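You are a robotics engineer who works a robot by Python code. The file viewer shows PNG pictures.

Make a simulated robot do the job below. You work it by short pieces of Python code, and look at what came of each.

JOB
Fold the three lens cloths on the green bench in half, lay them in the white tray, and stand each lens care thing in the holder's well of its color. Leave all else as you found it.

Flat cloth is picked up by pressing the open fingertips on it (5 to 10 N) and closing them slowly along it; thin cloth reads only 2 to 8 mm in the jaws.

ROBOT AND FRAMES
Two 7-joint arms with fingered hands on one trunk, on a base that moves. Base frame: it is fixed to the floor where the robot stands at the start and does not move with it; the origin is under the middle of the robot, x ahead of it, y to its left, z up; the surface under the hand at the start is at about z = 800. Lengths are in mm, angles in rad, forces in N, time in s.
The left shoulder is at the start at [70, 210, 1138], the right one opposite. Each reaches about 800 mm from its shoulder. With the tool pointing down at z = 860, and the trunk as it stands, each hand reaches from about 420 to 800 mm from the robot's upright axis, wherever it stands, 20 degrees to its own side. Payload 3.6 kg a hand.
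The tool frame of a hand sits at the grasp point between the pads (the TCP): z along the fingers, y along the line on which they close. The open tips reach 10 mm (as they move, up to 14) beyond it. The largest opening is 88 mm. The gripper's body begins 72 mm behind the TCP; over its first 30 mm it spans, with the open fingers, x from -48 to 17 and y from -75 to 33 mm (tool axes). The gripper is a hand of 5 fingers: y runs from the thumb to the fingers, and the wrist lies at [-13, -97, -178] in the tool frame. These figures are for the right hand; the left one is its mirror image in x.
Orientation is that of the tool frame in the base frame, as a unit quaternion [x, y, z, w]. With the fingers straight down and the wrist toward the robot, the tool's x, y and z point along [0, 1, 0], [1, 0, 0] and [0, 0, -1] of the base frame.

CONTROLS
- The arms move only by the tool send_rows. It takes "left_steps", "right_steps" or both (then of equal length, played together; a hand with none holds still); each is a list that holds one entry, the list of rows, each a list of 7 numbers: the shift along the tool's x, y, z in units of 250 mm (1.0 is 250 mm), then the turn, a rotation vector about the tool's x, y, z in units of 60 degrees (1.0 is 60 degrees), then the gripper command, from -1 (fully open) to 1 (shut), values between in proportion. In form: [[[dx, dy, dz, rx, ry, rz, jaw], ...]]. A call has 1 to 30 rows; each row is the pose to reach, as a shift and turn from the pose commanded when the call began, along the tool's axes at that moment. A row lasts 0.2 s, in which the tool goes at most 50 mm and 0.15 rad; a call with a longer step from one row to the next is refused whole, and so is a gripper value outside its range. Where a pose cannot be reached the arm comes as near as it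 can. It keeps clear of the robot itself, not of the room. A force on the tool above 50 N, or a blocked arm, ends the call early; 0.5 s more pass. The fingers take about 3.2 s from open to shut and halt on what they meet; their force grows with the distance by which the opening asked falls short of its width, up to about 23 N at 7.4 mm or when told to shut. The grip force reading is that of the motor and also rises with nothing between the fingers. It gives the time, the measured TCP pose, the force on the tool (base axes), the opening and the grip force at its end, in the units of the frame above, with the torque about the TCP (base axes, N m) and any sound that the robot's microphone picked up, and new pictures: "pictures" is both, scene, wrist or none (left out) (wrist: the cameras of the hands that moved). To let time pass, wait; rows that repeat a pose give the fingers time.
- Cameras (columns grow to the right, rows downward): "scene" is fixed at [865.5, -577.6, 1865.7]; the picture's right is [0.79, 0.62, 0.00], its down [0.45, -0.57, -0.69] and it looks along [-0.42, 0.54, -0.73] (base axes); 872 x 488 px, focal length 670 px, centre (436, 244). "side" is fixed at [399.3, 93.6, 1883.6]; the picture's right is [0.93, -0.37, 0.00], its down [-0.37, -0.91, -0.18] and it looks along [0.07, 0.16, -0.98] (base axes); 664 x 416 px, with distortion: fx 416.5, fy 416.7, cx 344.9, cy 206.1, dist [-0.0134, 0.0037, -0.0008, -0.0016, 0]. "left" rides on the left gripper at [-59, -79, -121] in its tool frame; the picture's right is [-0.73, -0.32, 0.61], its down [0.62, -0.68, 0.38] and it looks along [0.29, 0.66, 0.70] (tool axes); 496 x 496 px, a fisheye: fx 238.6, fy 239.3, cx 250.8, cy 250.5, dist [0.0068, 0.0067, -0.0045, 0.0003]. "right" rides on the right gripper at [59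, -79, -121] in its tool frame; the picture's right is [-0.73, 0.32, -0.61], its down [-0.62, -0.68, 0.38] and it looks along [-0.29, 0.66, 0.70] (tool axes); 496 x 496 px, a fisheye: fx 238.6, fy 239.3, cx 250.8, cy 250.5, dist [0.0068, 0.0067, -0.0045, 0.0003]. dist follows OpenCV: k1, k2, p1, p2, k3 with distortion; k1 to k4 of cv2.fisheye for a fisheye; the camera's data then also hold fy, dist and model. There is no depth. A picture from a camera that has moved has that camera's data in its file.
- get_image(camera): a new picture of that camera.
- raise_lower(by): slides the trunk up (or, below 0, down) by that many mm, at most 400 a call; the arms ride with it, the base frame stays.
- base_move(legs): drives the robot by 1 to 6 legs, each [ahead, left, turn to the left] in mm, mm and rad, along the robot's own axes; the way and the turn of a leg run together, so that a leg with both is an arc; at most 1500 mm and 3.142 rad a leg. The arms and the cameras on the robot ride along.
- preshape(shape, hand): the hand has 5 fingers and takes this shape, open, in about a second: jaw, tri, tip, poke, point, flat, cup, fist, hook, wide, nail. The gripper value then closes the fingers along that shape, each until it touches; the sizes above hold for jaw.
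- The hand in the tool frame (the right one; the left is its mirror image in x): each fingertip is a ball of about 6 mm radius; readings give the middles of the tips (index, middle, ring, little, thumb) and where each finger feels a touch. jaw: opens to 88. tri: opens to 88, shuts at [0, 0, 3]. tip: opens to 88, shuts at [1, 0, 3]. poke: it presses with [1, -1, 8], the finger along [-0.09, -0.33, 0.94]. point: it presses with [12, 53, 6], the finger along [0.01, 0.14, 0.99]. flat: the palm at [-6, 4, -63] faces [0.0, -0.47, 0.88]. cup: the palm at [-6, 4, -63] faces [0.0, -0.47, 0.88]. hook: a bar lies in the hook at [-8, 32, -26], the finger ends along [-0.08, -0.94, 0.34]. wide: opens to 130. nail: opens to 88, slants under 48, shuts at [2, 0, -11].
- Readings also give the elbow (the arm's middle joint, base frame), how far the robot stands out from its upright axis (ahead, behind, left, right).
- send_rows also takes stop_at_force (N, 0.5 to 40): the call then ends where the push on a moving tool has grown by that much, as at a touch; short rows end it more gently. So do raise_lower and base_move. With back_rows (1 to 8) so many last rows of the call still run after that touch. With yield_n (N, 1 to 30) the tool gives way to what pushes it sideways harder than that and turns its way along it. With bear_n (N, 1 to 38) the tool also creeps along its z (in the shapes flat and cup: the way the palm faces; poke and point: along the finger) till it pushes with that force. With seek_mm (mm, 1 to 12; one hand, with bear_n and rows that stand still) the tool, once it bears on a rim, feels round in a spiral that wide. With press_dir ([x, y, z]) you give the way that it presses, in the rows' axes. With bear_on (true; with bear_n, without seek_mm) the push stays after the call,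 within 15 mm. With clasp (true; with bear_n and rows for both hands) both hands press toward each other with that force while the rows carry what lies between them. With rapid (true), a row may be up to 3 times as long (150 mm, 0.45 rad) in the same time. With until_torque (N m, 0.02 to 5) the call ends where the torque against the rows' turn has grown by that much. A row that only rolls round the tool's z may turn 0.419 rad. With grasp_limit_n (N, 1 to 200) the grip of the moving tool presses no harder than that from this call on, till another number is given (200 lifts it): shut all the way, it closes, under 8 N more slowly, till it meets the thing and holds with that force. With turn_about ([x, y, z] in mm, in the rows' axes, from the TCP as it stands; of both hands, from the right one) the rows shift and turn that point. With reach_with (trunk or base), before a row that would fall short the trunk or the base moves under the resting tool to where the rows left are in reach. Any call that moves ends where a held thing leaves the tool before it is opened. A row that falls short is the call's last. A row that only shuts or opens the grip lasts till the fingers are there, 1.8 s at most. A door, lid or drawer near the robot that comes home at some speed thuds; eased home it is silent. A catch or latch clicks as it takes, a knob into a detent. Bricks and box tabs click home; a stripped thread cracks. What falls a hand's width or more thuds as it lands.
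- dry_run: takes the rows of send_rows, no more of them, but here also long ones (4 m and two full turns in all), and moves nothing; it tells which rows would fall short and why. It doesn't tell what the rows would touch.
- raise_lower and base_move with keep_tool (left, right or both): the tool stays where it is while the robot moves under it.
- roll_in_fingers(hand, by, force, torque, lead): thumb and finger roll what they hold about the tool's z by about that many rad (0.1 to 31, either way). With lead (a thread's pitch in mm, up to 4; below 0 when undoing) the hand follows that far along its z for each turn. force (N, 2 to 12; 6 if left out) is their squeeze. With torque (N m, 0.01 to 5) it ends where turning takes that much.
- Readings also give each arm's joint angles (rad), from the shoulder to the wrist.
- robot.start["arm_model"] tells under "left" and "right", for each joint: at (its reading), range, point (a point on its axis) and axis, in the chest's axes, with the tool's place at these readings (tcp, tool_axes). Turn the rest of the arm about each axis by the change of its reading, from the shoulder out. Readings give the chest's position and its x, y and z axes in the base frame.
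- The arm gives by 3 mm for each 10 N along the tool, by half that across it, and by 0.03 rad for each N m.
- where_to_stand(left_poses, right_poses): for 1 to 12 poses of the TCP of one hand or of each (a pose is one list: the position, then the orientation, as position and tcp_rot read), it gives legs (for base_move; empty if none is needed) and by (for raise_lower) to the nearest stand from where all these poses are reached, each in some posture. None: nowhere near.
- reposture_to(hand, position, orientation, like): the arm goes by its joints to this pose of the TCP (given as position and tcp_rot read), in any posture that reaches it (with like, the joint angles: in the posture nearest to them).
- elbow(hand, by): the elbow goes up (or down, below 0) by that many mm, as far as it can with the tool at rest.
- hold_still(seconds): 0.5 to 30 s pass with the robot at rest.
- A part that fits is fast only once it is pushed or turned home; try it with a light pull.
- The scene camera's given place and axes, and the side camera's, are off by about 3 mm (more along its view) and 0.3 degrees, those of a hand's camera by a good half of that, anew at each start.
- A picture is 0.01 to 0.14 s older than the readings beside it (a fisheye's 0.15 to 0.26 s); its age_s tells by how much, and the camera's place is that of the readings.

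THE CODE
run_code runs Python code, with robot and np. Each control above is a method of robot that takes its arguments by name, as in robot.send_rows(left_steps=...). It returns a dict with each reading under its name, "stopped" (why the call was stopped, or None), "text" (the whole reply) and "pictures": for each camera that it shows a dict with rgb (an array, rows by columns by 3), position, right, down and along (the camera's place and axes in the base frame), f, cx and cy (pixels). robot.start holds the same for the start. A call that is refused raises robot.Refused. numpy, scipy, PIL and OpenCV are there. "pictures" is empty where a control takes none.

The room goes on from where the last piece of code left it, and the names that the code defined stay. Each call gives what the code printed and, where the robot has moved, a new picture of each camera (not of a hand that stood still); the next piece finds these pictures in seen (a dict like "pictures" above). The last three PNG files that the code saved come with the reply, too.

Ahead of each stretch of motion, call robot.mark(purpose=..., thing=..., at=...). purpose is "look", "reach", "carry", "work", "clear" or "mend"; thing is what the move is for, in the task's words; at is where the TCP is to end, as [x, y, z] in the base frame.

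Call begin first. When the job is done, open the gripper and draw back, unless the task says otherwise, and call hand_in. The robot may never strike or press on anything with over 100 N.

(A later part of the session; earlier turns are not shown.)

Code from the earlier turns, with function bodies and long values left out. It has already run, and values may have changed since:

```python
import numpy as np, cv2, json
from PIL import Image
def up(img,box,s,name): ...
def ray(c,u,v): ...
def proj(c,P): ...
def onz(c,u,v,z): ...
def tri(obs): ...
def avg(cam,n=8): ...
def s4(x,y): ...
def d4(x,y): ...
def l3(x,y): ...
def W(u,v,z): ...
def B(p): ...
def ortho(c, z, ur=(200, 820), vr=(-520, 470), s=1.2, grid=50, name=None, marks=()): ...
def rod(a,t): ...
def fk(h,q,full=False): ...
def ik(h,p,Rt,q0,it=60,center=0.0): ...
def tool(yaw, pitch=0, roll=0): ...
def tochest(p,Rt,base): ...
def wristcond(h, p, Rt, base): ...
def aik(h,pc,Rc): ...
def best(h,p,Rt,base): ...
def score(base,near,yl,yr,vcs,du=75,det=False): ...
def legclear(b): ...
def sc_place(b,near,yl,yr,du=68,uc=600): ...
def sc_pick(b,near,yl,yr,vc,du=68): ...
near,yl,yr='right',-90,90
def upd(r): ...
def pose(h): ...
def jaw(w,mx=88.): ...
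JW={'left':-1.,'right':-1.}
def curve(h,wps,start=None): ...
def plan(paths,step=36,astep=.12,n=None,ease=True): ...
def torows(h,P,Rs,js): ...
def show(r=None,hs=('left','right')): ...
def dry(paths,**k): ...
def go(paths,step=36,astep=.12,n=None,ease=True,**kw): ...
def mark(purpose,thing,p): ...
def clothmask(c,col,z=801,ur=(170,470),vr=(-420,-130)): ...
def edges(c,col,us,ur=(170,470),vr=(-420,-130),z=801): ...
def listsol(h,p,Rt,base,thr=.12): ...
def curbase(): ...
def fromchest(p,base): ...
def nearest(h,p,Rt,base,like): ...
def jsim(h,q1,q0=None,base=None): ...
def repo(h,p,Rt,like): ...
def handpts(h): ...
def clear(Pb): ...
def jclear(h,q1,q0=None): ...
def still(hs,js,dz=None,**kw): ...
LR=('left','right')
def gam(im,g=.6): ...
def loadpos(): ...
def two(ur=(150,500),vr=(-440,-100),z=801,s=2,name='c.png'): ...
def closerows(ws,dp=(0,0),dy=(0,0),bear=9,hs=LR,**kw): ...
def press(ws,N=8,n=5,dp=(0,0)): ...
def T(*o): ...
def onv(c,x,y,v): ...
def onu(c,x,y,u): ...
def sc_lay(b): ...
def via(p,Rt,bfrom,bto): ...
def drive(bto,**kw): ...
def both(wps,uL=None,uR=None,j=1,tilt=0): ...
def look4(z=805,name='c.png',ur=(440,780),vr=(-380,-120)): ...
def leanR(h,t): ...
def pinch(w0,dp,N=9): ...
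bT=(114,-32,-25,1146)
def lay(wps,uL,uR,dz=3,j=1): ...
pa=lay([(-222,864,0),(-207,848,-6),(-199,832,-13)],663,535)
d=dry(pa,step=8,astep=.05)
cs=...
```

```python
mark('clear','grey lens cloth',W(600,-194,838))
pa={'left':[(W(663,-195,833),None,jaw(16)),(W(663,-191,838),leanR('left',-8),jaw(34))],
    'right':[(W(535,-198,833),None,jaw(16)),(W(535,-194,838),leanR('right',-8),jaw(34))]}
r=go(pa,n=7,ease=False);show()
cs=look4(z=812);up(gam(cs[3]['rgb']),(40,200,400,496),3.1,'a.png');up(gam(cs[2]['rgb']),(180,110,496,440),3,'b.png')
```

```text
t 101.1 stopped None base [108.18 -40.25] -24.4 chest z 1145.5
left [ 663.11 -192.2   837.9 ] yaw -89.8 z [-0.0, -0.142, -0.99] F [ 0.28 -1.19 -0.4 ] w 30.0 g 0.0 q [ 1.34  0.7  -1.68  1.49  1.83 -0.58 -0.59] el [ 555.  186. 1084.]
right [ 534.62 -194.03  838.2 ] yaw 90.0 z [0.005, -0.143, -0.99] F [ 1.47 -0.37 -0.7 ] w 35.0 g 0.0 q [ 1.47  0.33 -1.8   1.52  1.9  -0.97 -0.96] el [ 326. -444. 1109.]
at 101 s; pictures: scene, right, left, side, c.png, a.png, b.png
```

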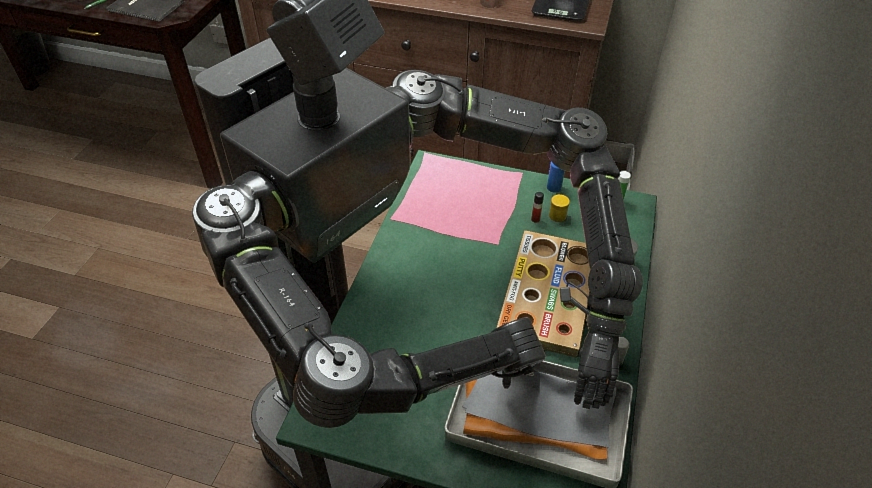

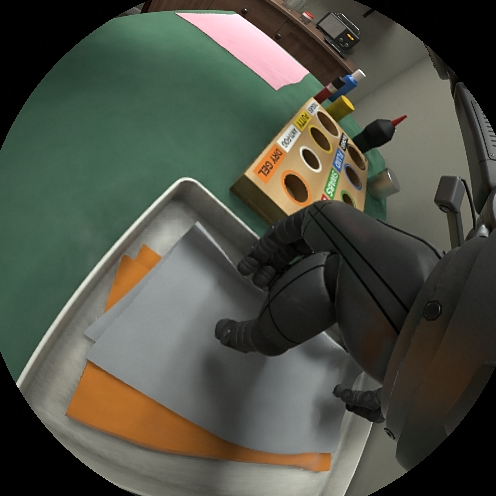

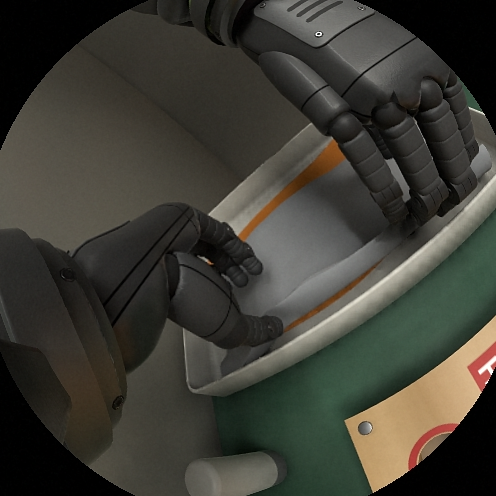

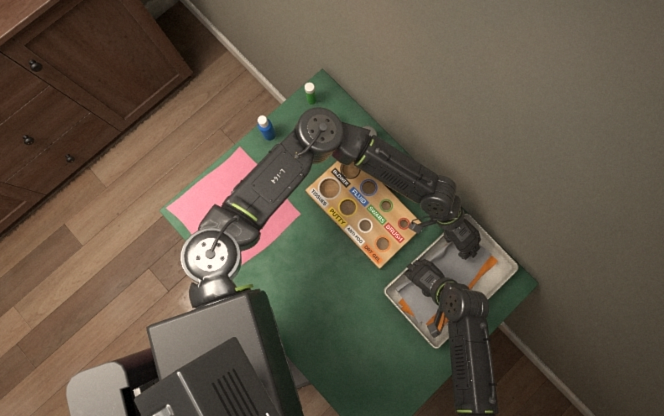

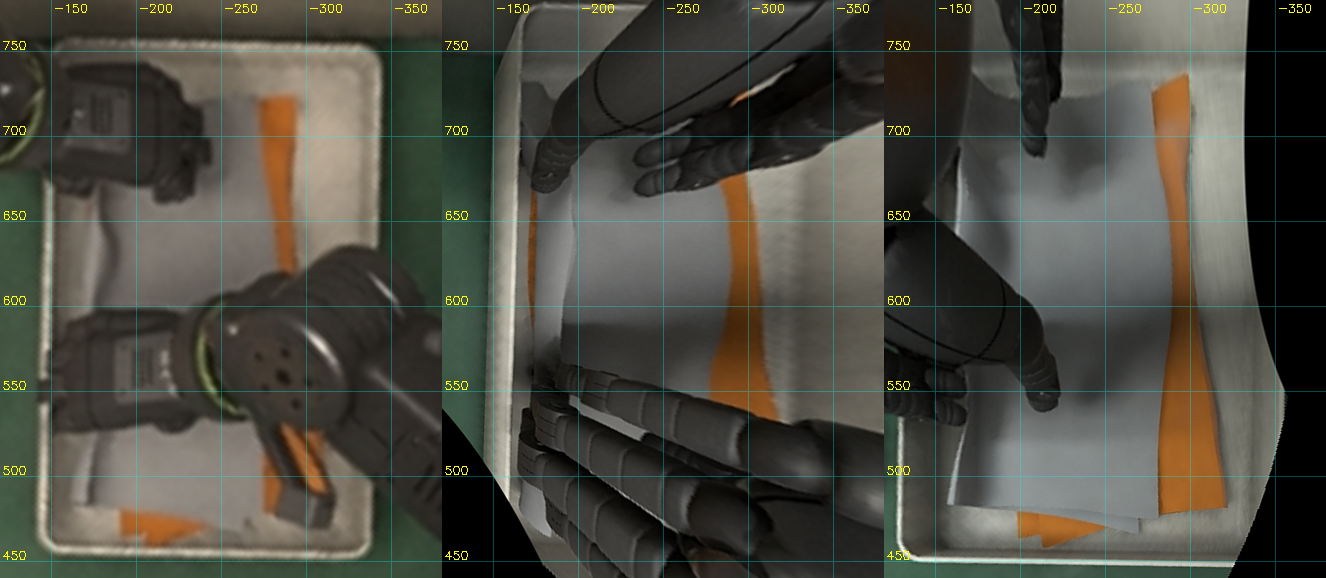

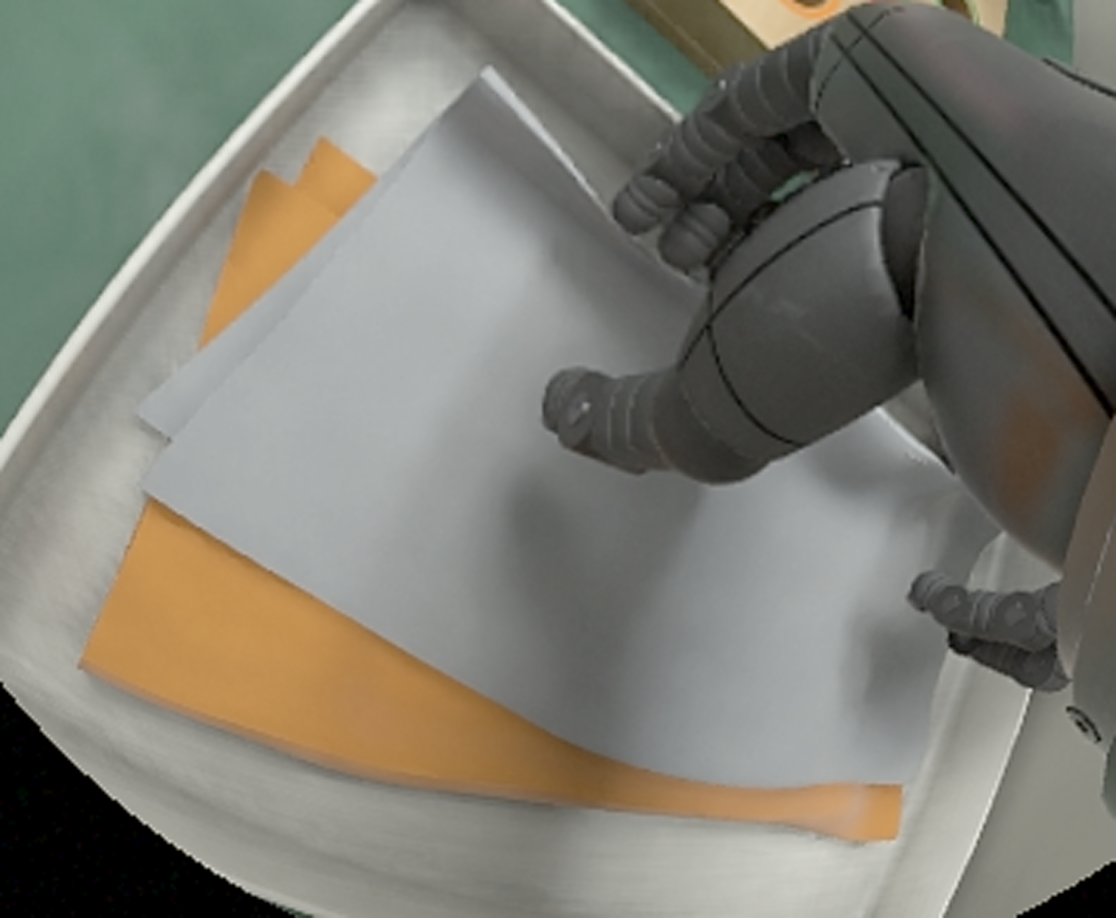

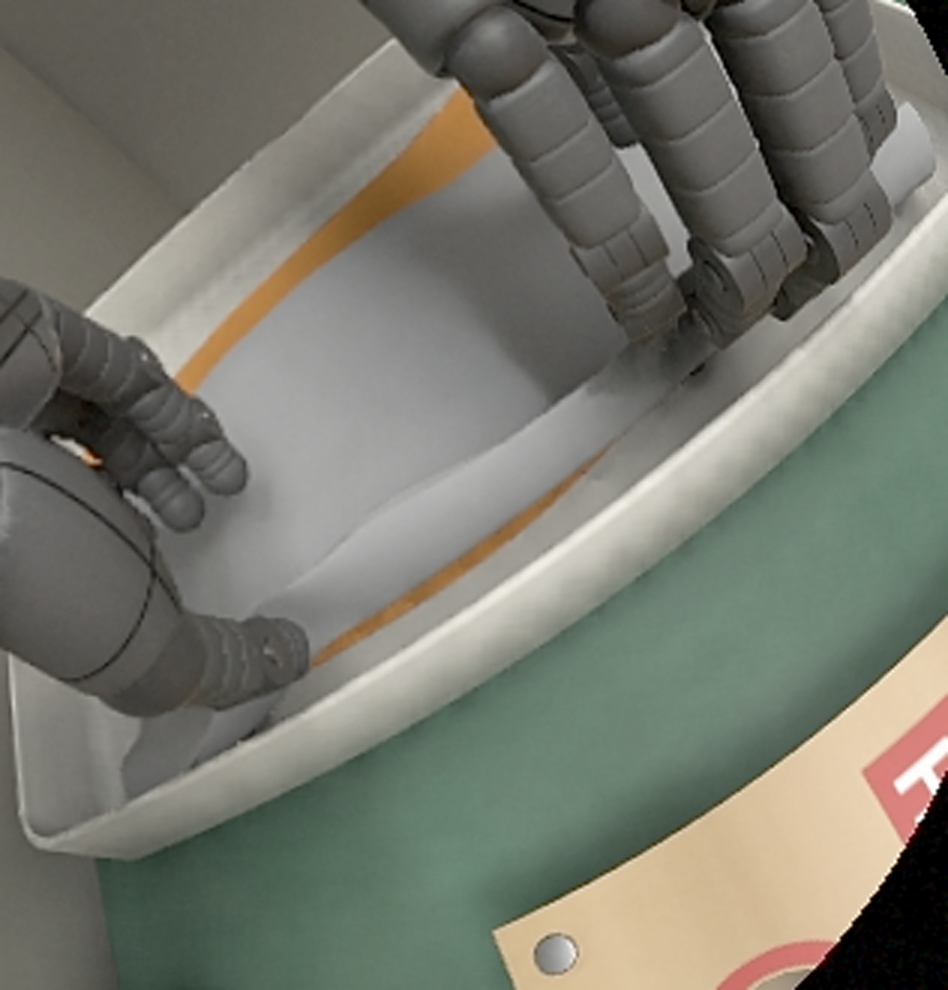

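```python
bP=(-118,262,-20,1146)
b0=curbase();print([round(legclear(tuple(np.array(b0)*(1-s)+np.array(bP)*s))) for s in np.linspace(0,1,7)],sc_pick(bP,near,yl,yr,271))
pa={}
for h,yaw,u,v in(('left',-90,381,268),('right',90,246,273)):
    p,Rt=via(W(u,v,920),tool(yaw,.6),curbase(),bP);print(h,B(p));p0,_=pose(h)
    pa[h]=[(p0+W(0,0,42),None,jaw(34)),(p,Rt,jaw(72))]
d=dry(pa)
if 'short' not in d['text']:
    mark('reach','pink lens cloth',W(314,271,920))
    r=go(pa,step=28);show()
    r=drive(bP);show()
    cs=two(vr=(110,450),name='c.png')
    Image.fromarray(np.hstack([ortho(cs[i],812,ur=(440,780),vr=(-380,-120),s=2.2) for i in(0,1)])).save('a.png')
```

```text
[39, 96, 99, 67, 34, 19, 33] 0.5738955667540302
left [610.35 -68.57 920.  ]
right [476.13 -53.21 920.  ]
rows 11 every row is in reach
left fingertips at the last pose, as now bent (base frame): [[595.0, 138.0, 917.0], [609.0, 142.0, 917.0], [621.0, 146.0, 920.0], [633.0, 148.0, 930.0], [587.0, 184.0, 917.0]]
right fingertips at the last pose, as now bent (base frame): [[451.0, 146.0, 917.0], [464.0, 150.0, 917.0], [477.0, 154.0, 920.0], [489.0, 160.0, 930.0], [469.0, 102.0, 918.0]]
t 103.7 stopped None base [108.18 -40.25] -24.4 chest z 1145.8
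left [610.46 -68.21 920.2 ] yaw -94.7 z [0.002, -0.011, -1.0] F [-0.09  0.04  0.5 ] w 74.2 g 0.1 q [ 1.55  1.1  -1.7   1.95  1.81 -0.84 -0.51] el [ 516.  297. 1139.]
right [475.2  -53.17 920.6 ] yaw 85.9 z [0.0, 0.01, -1.0] F [-0.46 -0.89 -0.3 ] w 71.6 g 0.0 q [ 1.63  0.19 -1.78  1.84  1.82 -0.75 -0.41] el [ 352. -410. 1157.]
t 106.8 stopped None base [-114.1   265.44] -20.3 chest z 1145.8
left [387.31 273.31 919.9 ] yaw -90.6 z [-0.002, -0.01, -1.0] F [-0.13 -0.06  0.2 ] w 74.2 g 0.1 q [ 1.55  1.1  -1.7   1.95  1.81 -0.84 -0.51] el [ 267.  631. 1139.]
right [251.64 278.63 919.9 ] yaw 90.1 z [-0.002, 0.011, -1.0] F [ 0.65 -0.26 -0.3 ] w 71.6 g 0.0 q [ 1.62  0.19 -1.78  1.84  1.82 -0.75 -0.41] el [ 153.  -85. 1157.]
at 107 s; pictures: scene, right, left, side, c.png, a.png
```

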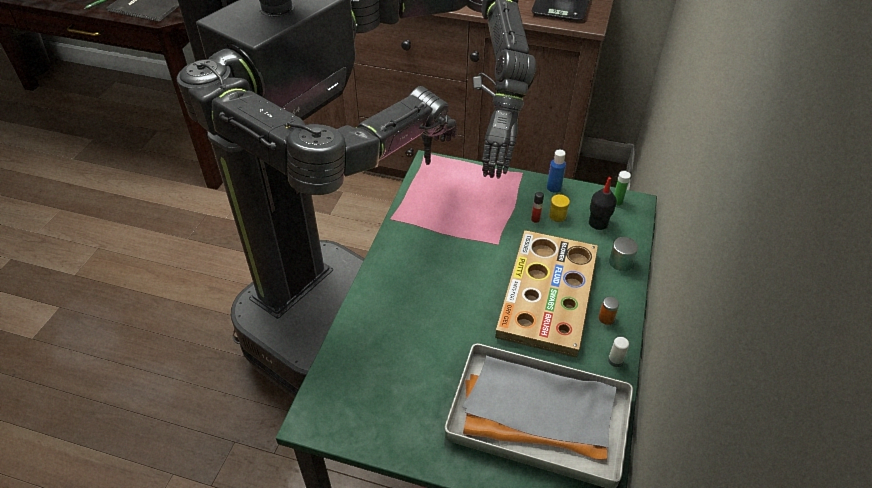

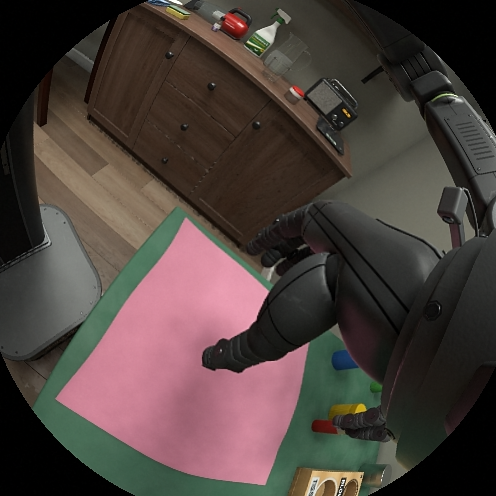

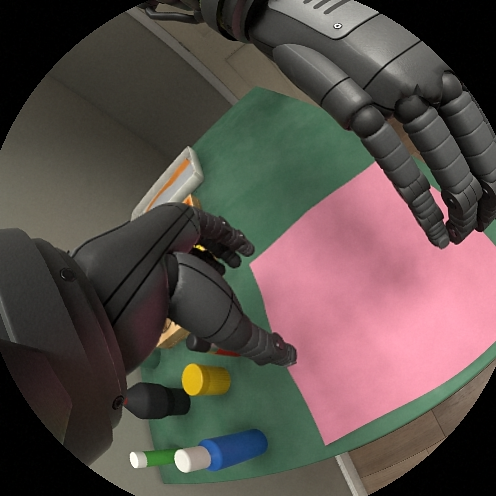

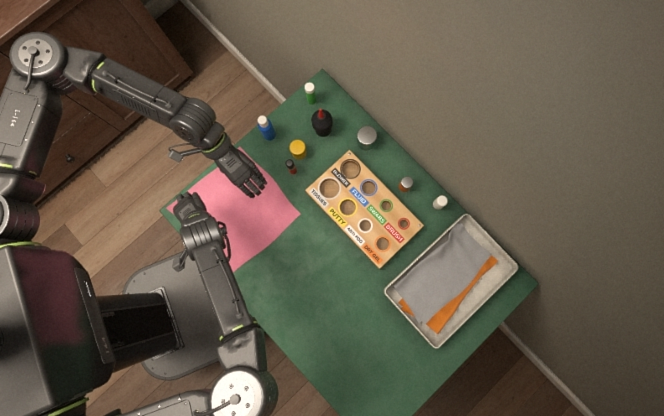

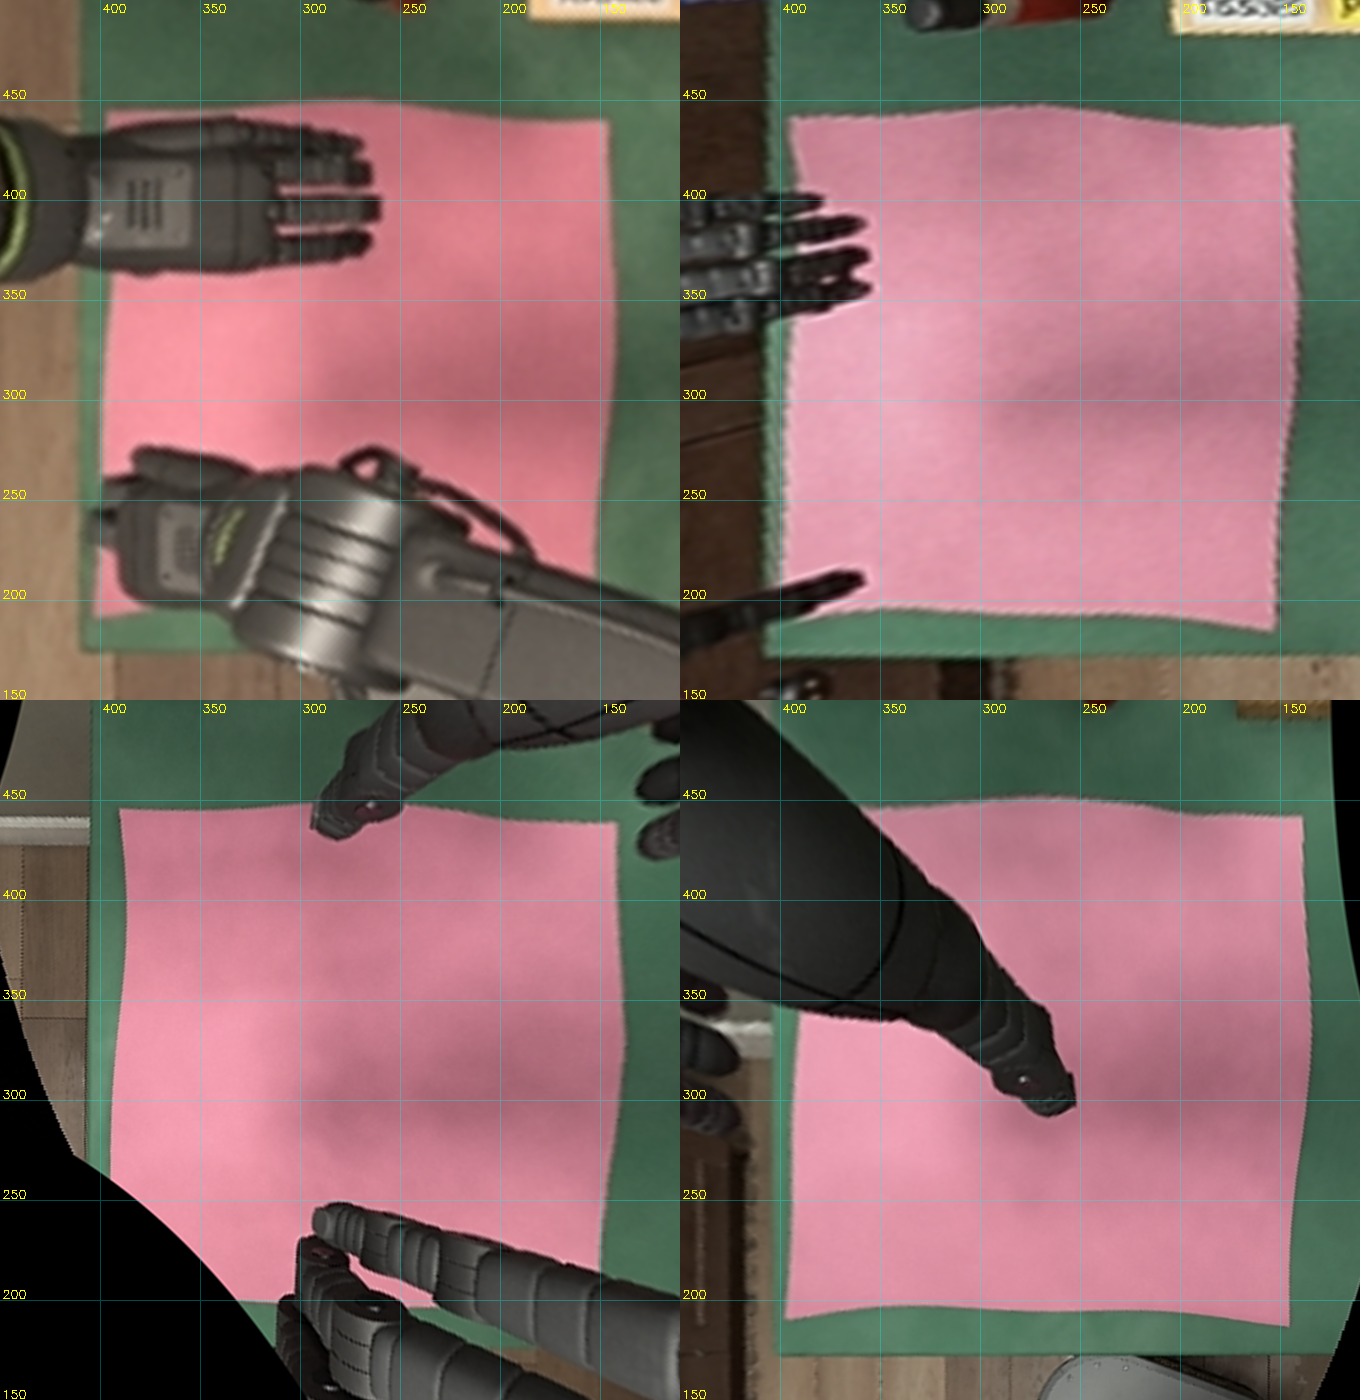

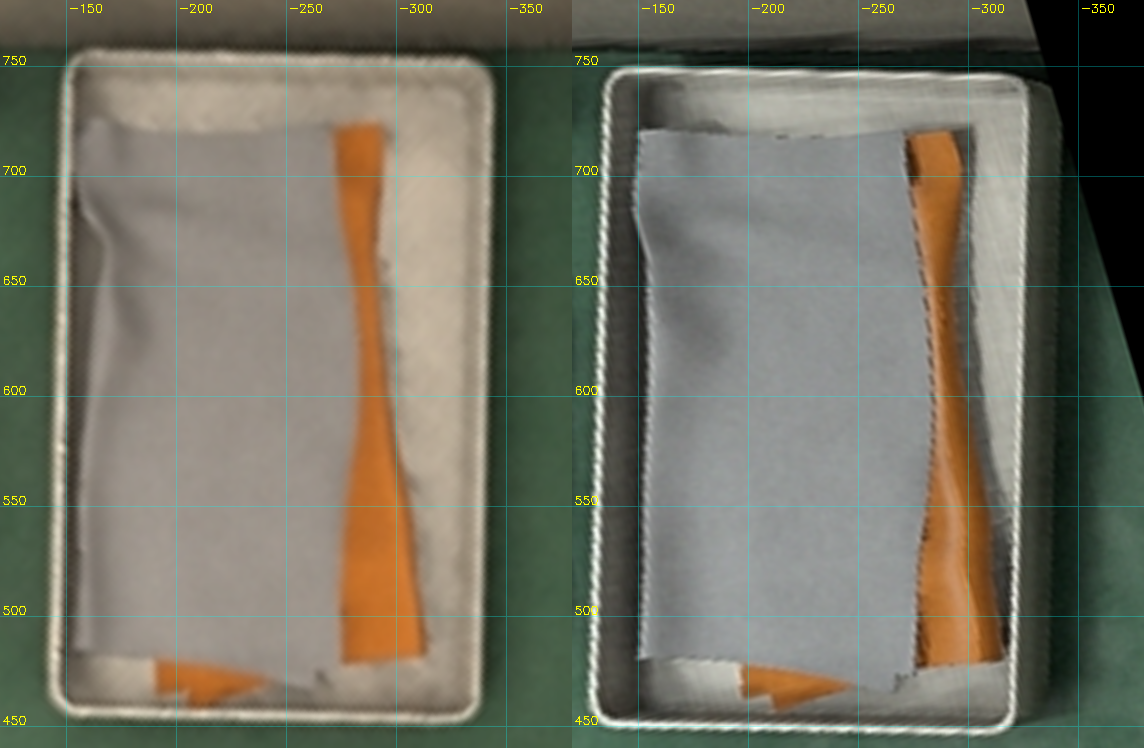

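```python
A3=dict(zip(('side','scene','left','right'),[avg(k,10) for k in('side','scene','left','right')]))
mark('reach','pink lens cloth',W(314,269,810))
r=go({'left':[(W(381,266,815),tool(-90,.3),jaw(78))],'right':[(W(247,271,815),tool(90,1.0),jaw(78))]},step=26)
r=still(LR,[jaw(78)]*5,dz=[3,4,4,4,4],bear_n=9);show();loadpos()
```

```text
t 109.8 stopped None base [-114.15  265.57] -20.3 chest z 1146.5
left [381.12 266.09 810.  ] yaw -90.0 z [0.007, -0.007, -1.0] F [-0.09 -1.04  9.8 ] w 77.2 g 0.1 q [ 1.33  1.01 -1.78  1.84  1.67 -0.61 -0.55] el [ 277.  610. 1097.]
right [247.34 271.84 810.1 ] yaw 90.0 z [0.005, 0.013, -1.0] F [ 0.21 -0.3  11.4 ] w 78.2 g 0.0 q [ 1.43  0.17 -1.93  1.74  1.67 -0.61 -0.5 ] el [ 151.  -79. 1092.]
left load at v +27.5 u +5.4 [[-5.3, 44.6, 2.5], [8.8, 43.9, 3.3], [22.9, 45.2, -1.1], [36.1, 44.3, -14.8], [-0.2, -44.5, 3.0]]
right load at v -11.7 u +1.0 [[5.6, 45.2, 2.8], [-8.4, 43.2, 3.4], [-23.0, 44.9, 0.9], [-36.1, 42.9, -12.8], [-0.3, -45.5, 2.3]]
at 110 s; pictures: scene, right, left, side
```

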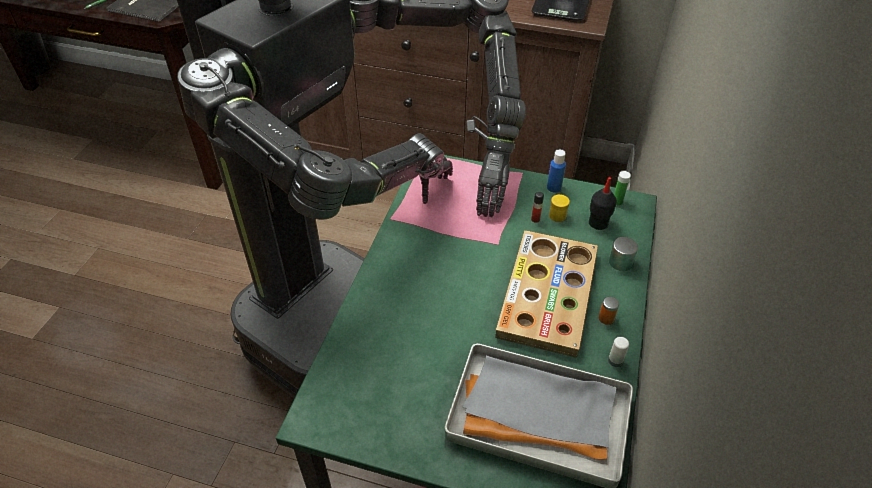

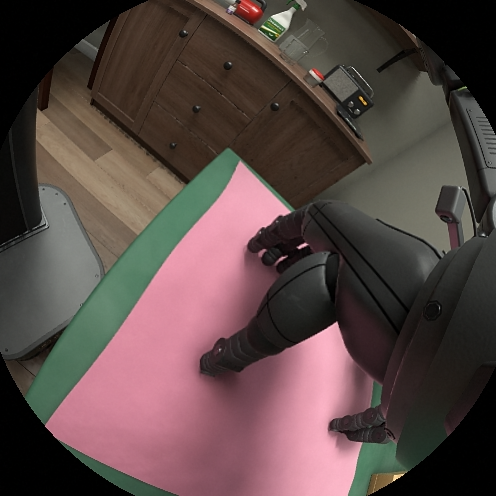

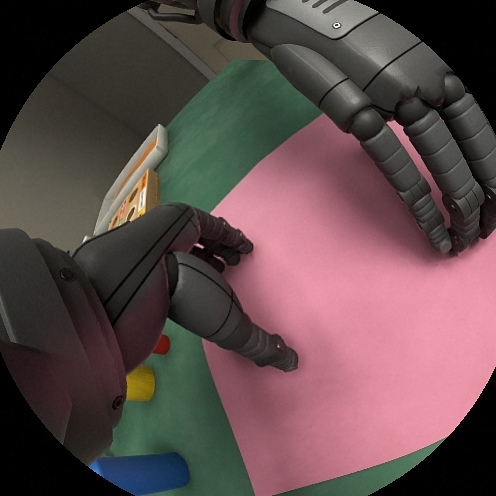

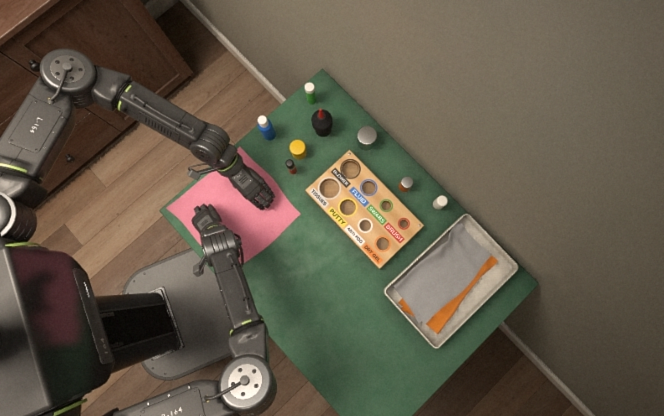

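```python
mark('work','pink lens cloth',W(314,269,810))
r=pinch(78,(-.4,-.3));show();loadpos()
cs=two(vr=(110,450))
up(gam(cs[2]['rgb']),(160,150,460,400),3,'a.png');up(gam(cs[3]['rgb']),(150,160,420,450),3,'b.png')
```

```text
t 113.8 stopped stopped in row 6 (left hand): the held thing left the tool; the commanded pose is now the measured one base [-114.15  265.57] -20.2 chest z 1146.3
left [381.42 264.68 810.2 ] yaw -90.0 z [0.004, -0.009, -1.0] F [-0.03 -1.17  3.4 ] w 6.9 g 0.0 q [ 1.33  1.01 -1.78  1.84  1.67 -0.61 -0.55] el [ 277.  610. 1096.]
right [247.98 273.2  810.7 ] yaw 89.9 z [0.004, 0.02, -1.0] F [1.17 0.51 5.1 ] w 8.2 g 23.4 q [ 1.42  0.17 -1.92  1.74  1.66 -0.61 -0.49] el [ 151.  -79. 1091.]
left load at v -21.3 u +13.7 [[-5.0, 14.7, 2.7], [9.0, 9.5, 3.2], [22.7, 5.8, 1.5], [35.3, 28.1, -9.8], [-0.1, -2.7, 2.4]]
right load at v +10.1 u -25.5 [[7.2, 6.2, 3.1], [-9.0, 8.7, 1.0], [-22.7, 5.8, 0.4], [-35.8, 6.6, -9.7], [1.0, -2.3, -2.1]]
at 114 s; pictures: scene, right, left, side, c.png, a.png, b.png
```

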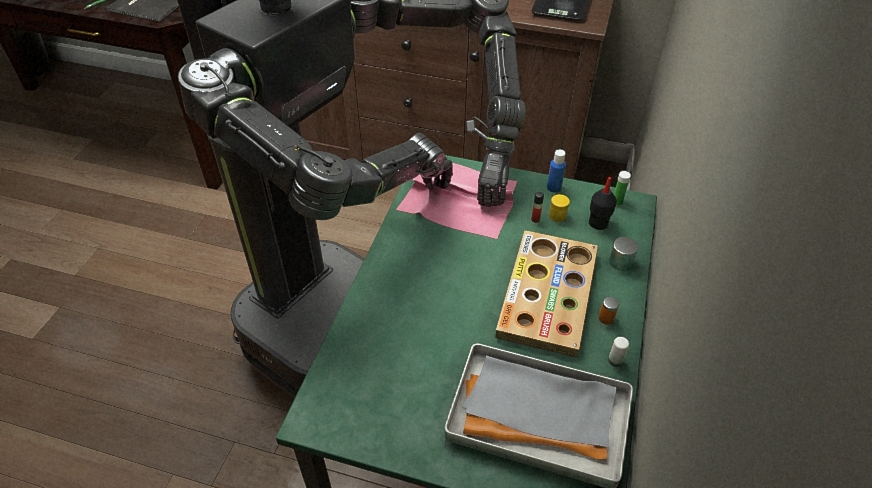

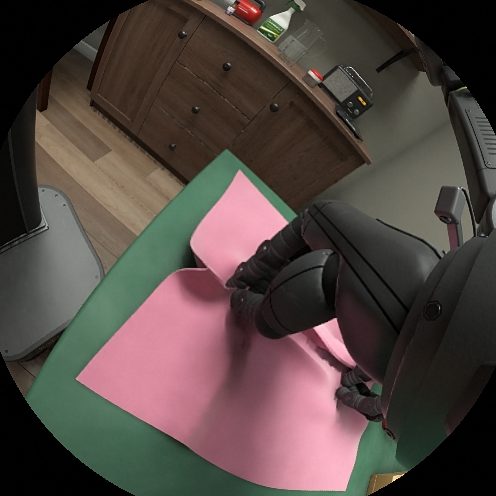

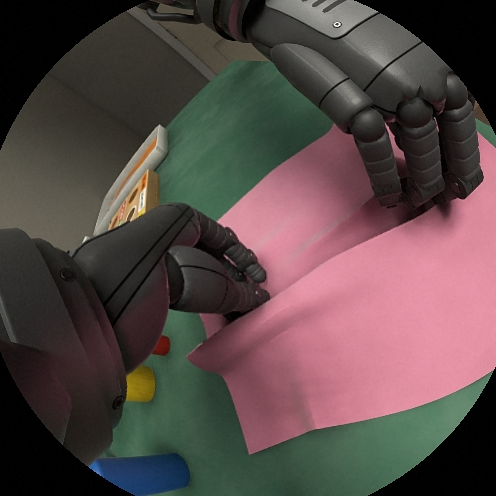

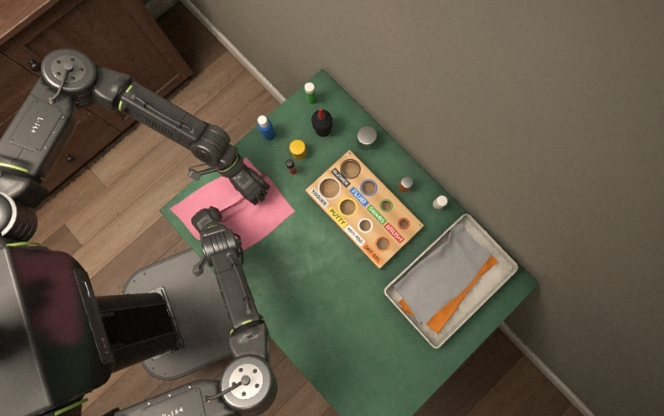

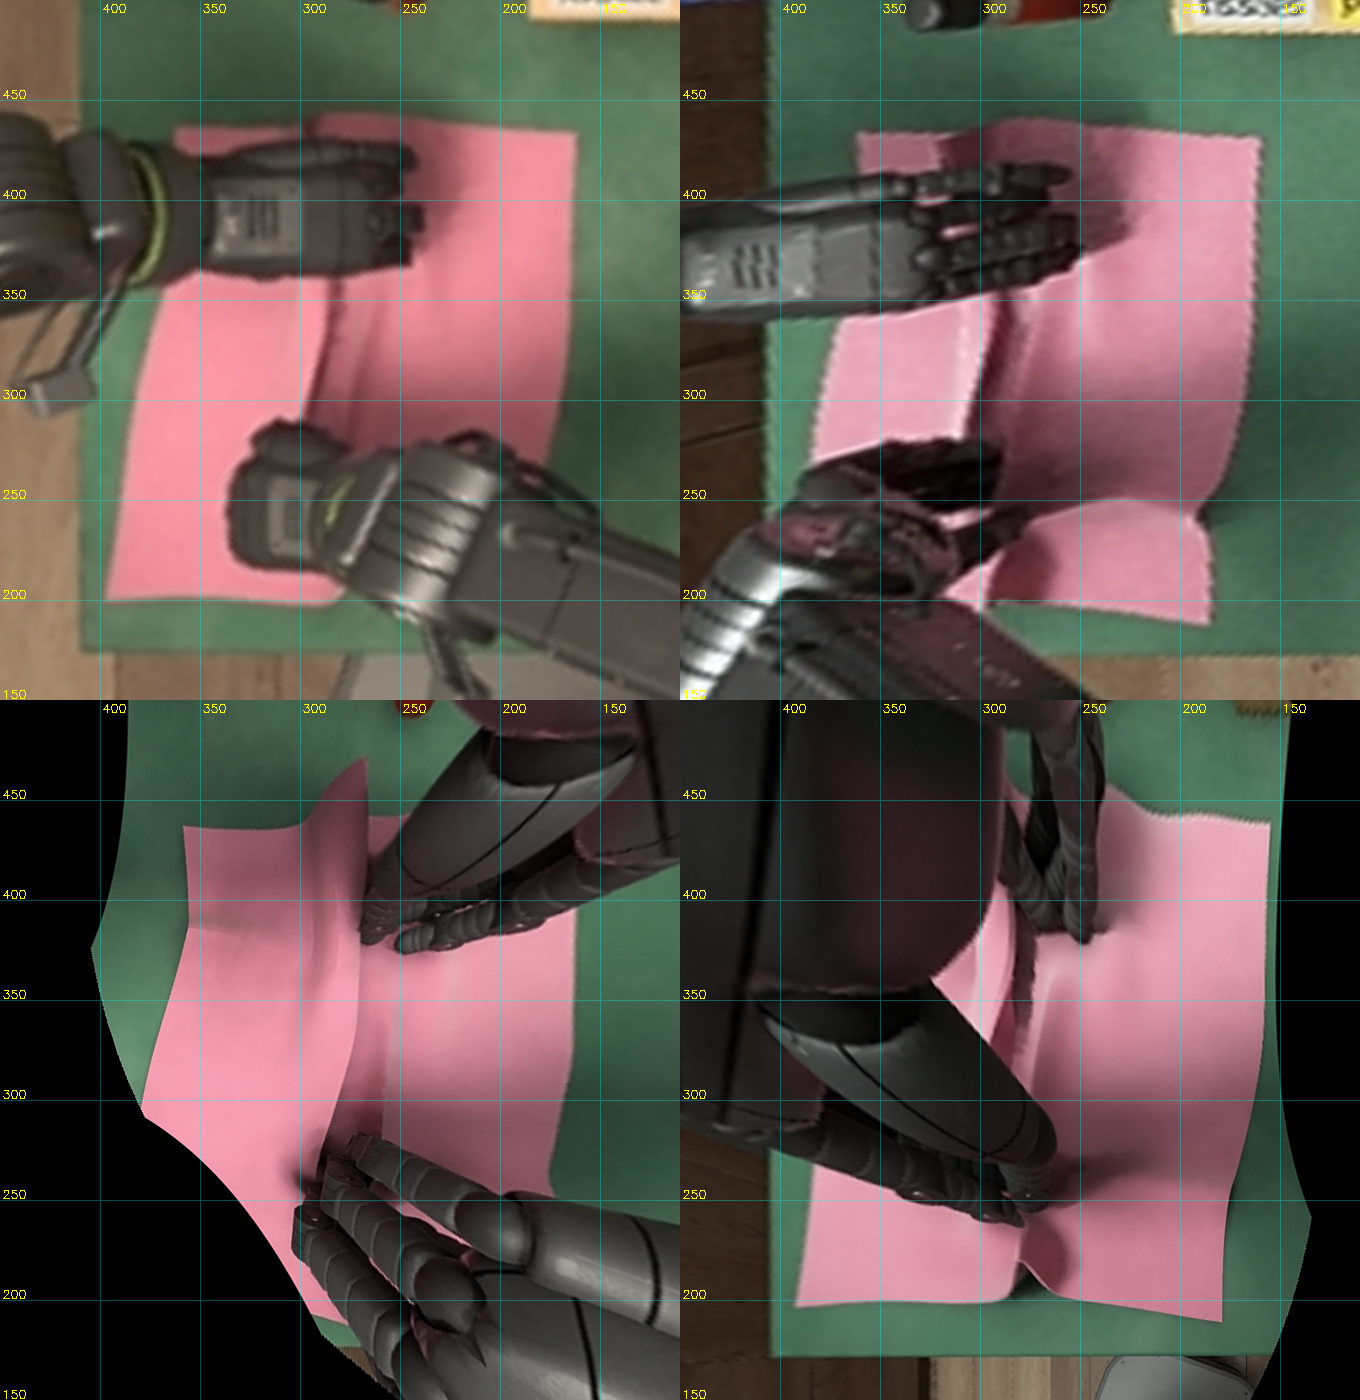

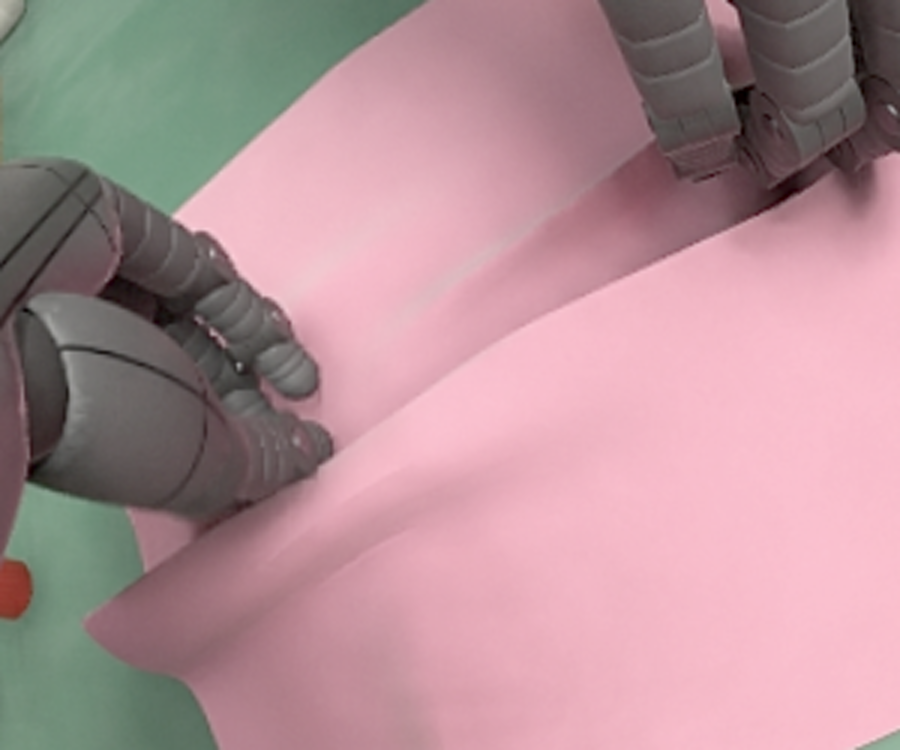

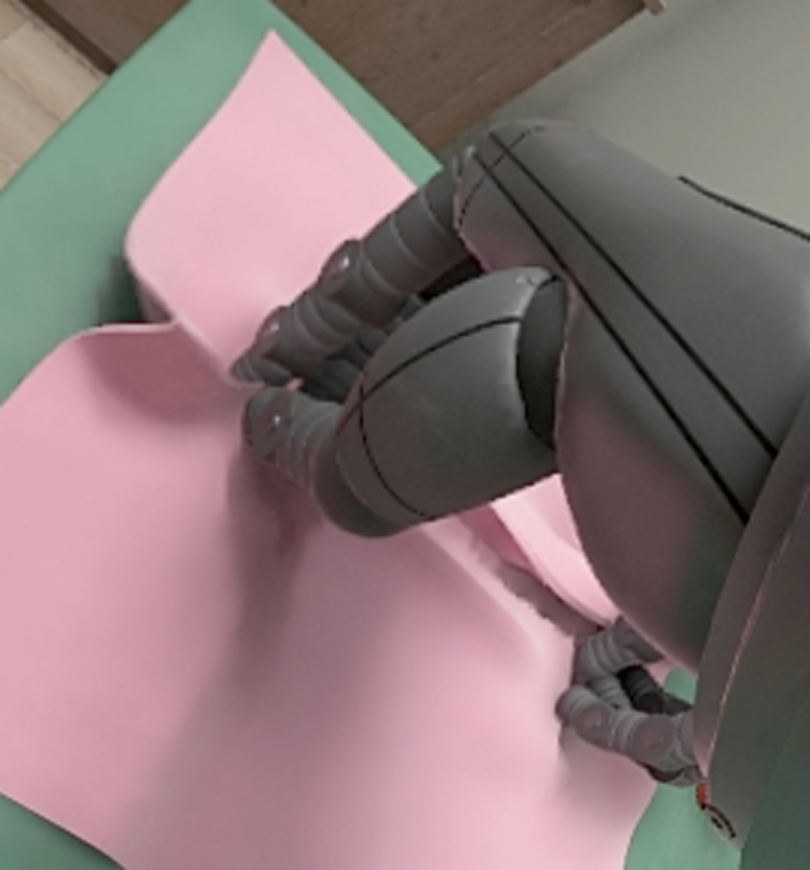

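```python
mark('mend','pink lens cloth',W(381,272,850))
JW['left']=jaw(7)
r=go({'left':[(W(381,262,826),None,jaw(7)),(W(381,266,845),tool(-90,0),jaw(20)),(W(381,272,856),None,jaw(60))],
      'right':[(W(248,273,818),None,1),(W(248,273,830),tool(90,0),1),(W(248,273,842),None,1)]},n=10,ease=False);show();loadpos()
cs=two(vr=(110,450))
up(gam(cs[2]['rgb']),(160,130,496,470),3,'a.png');up(gam(cs[3]['rgb']),(100,160,420,470),3,'b.png')
```

```text
t 117.2 stopped None base [-114.19  265.48] -20.3 chest z 1146.5
left [380.24 272.03 854.2 ] yaw -90.0 z [-0.002, 0.002, -1.0] F [ 0.09 -0.58 -0.6 ] w 58.4 g 0.0 q [ 1.41  1.07 -1.73  1.92  1.69 -0.72 -0.51] el [ 270.  623. 1113.]
right [247.1  272.04 840.  ] yaw 90.0 z [-0.004, -0.001, -1.0] F [ 0.32 -0.02 -1.  ] w 1.0 g 23.0 q [ 1.48  0.18 -1.89  1.78  1.68 -0.66 -0.45] el [ 153.  -82. 1111.]
left load at v -64.9 u +28.1 [[-5.1, 35.4, 3.4], [9.4, 35.3, 3.0], [23.4, 36.0, 0.1], [35.8, 36.3, -9.8], [-0.6, -36.2, 1.8]]
right load at v -59.3 u +41.1 [[6.1, 5.2, 3.4], [-9.2, 7.4, 1.9], [-23.1, -0.3, 0.0], [-35.4, 0.9, -10.0], [0.3, -1.8, 0.1]]
at 117 s; pictures: scene, right, left, side, c.png, a.png, b.png
```

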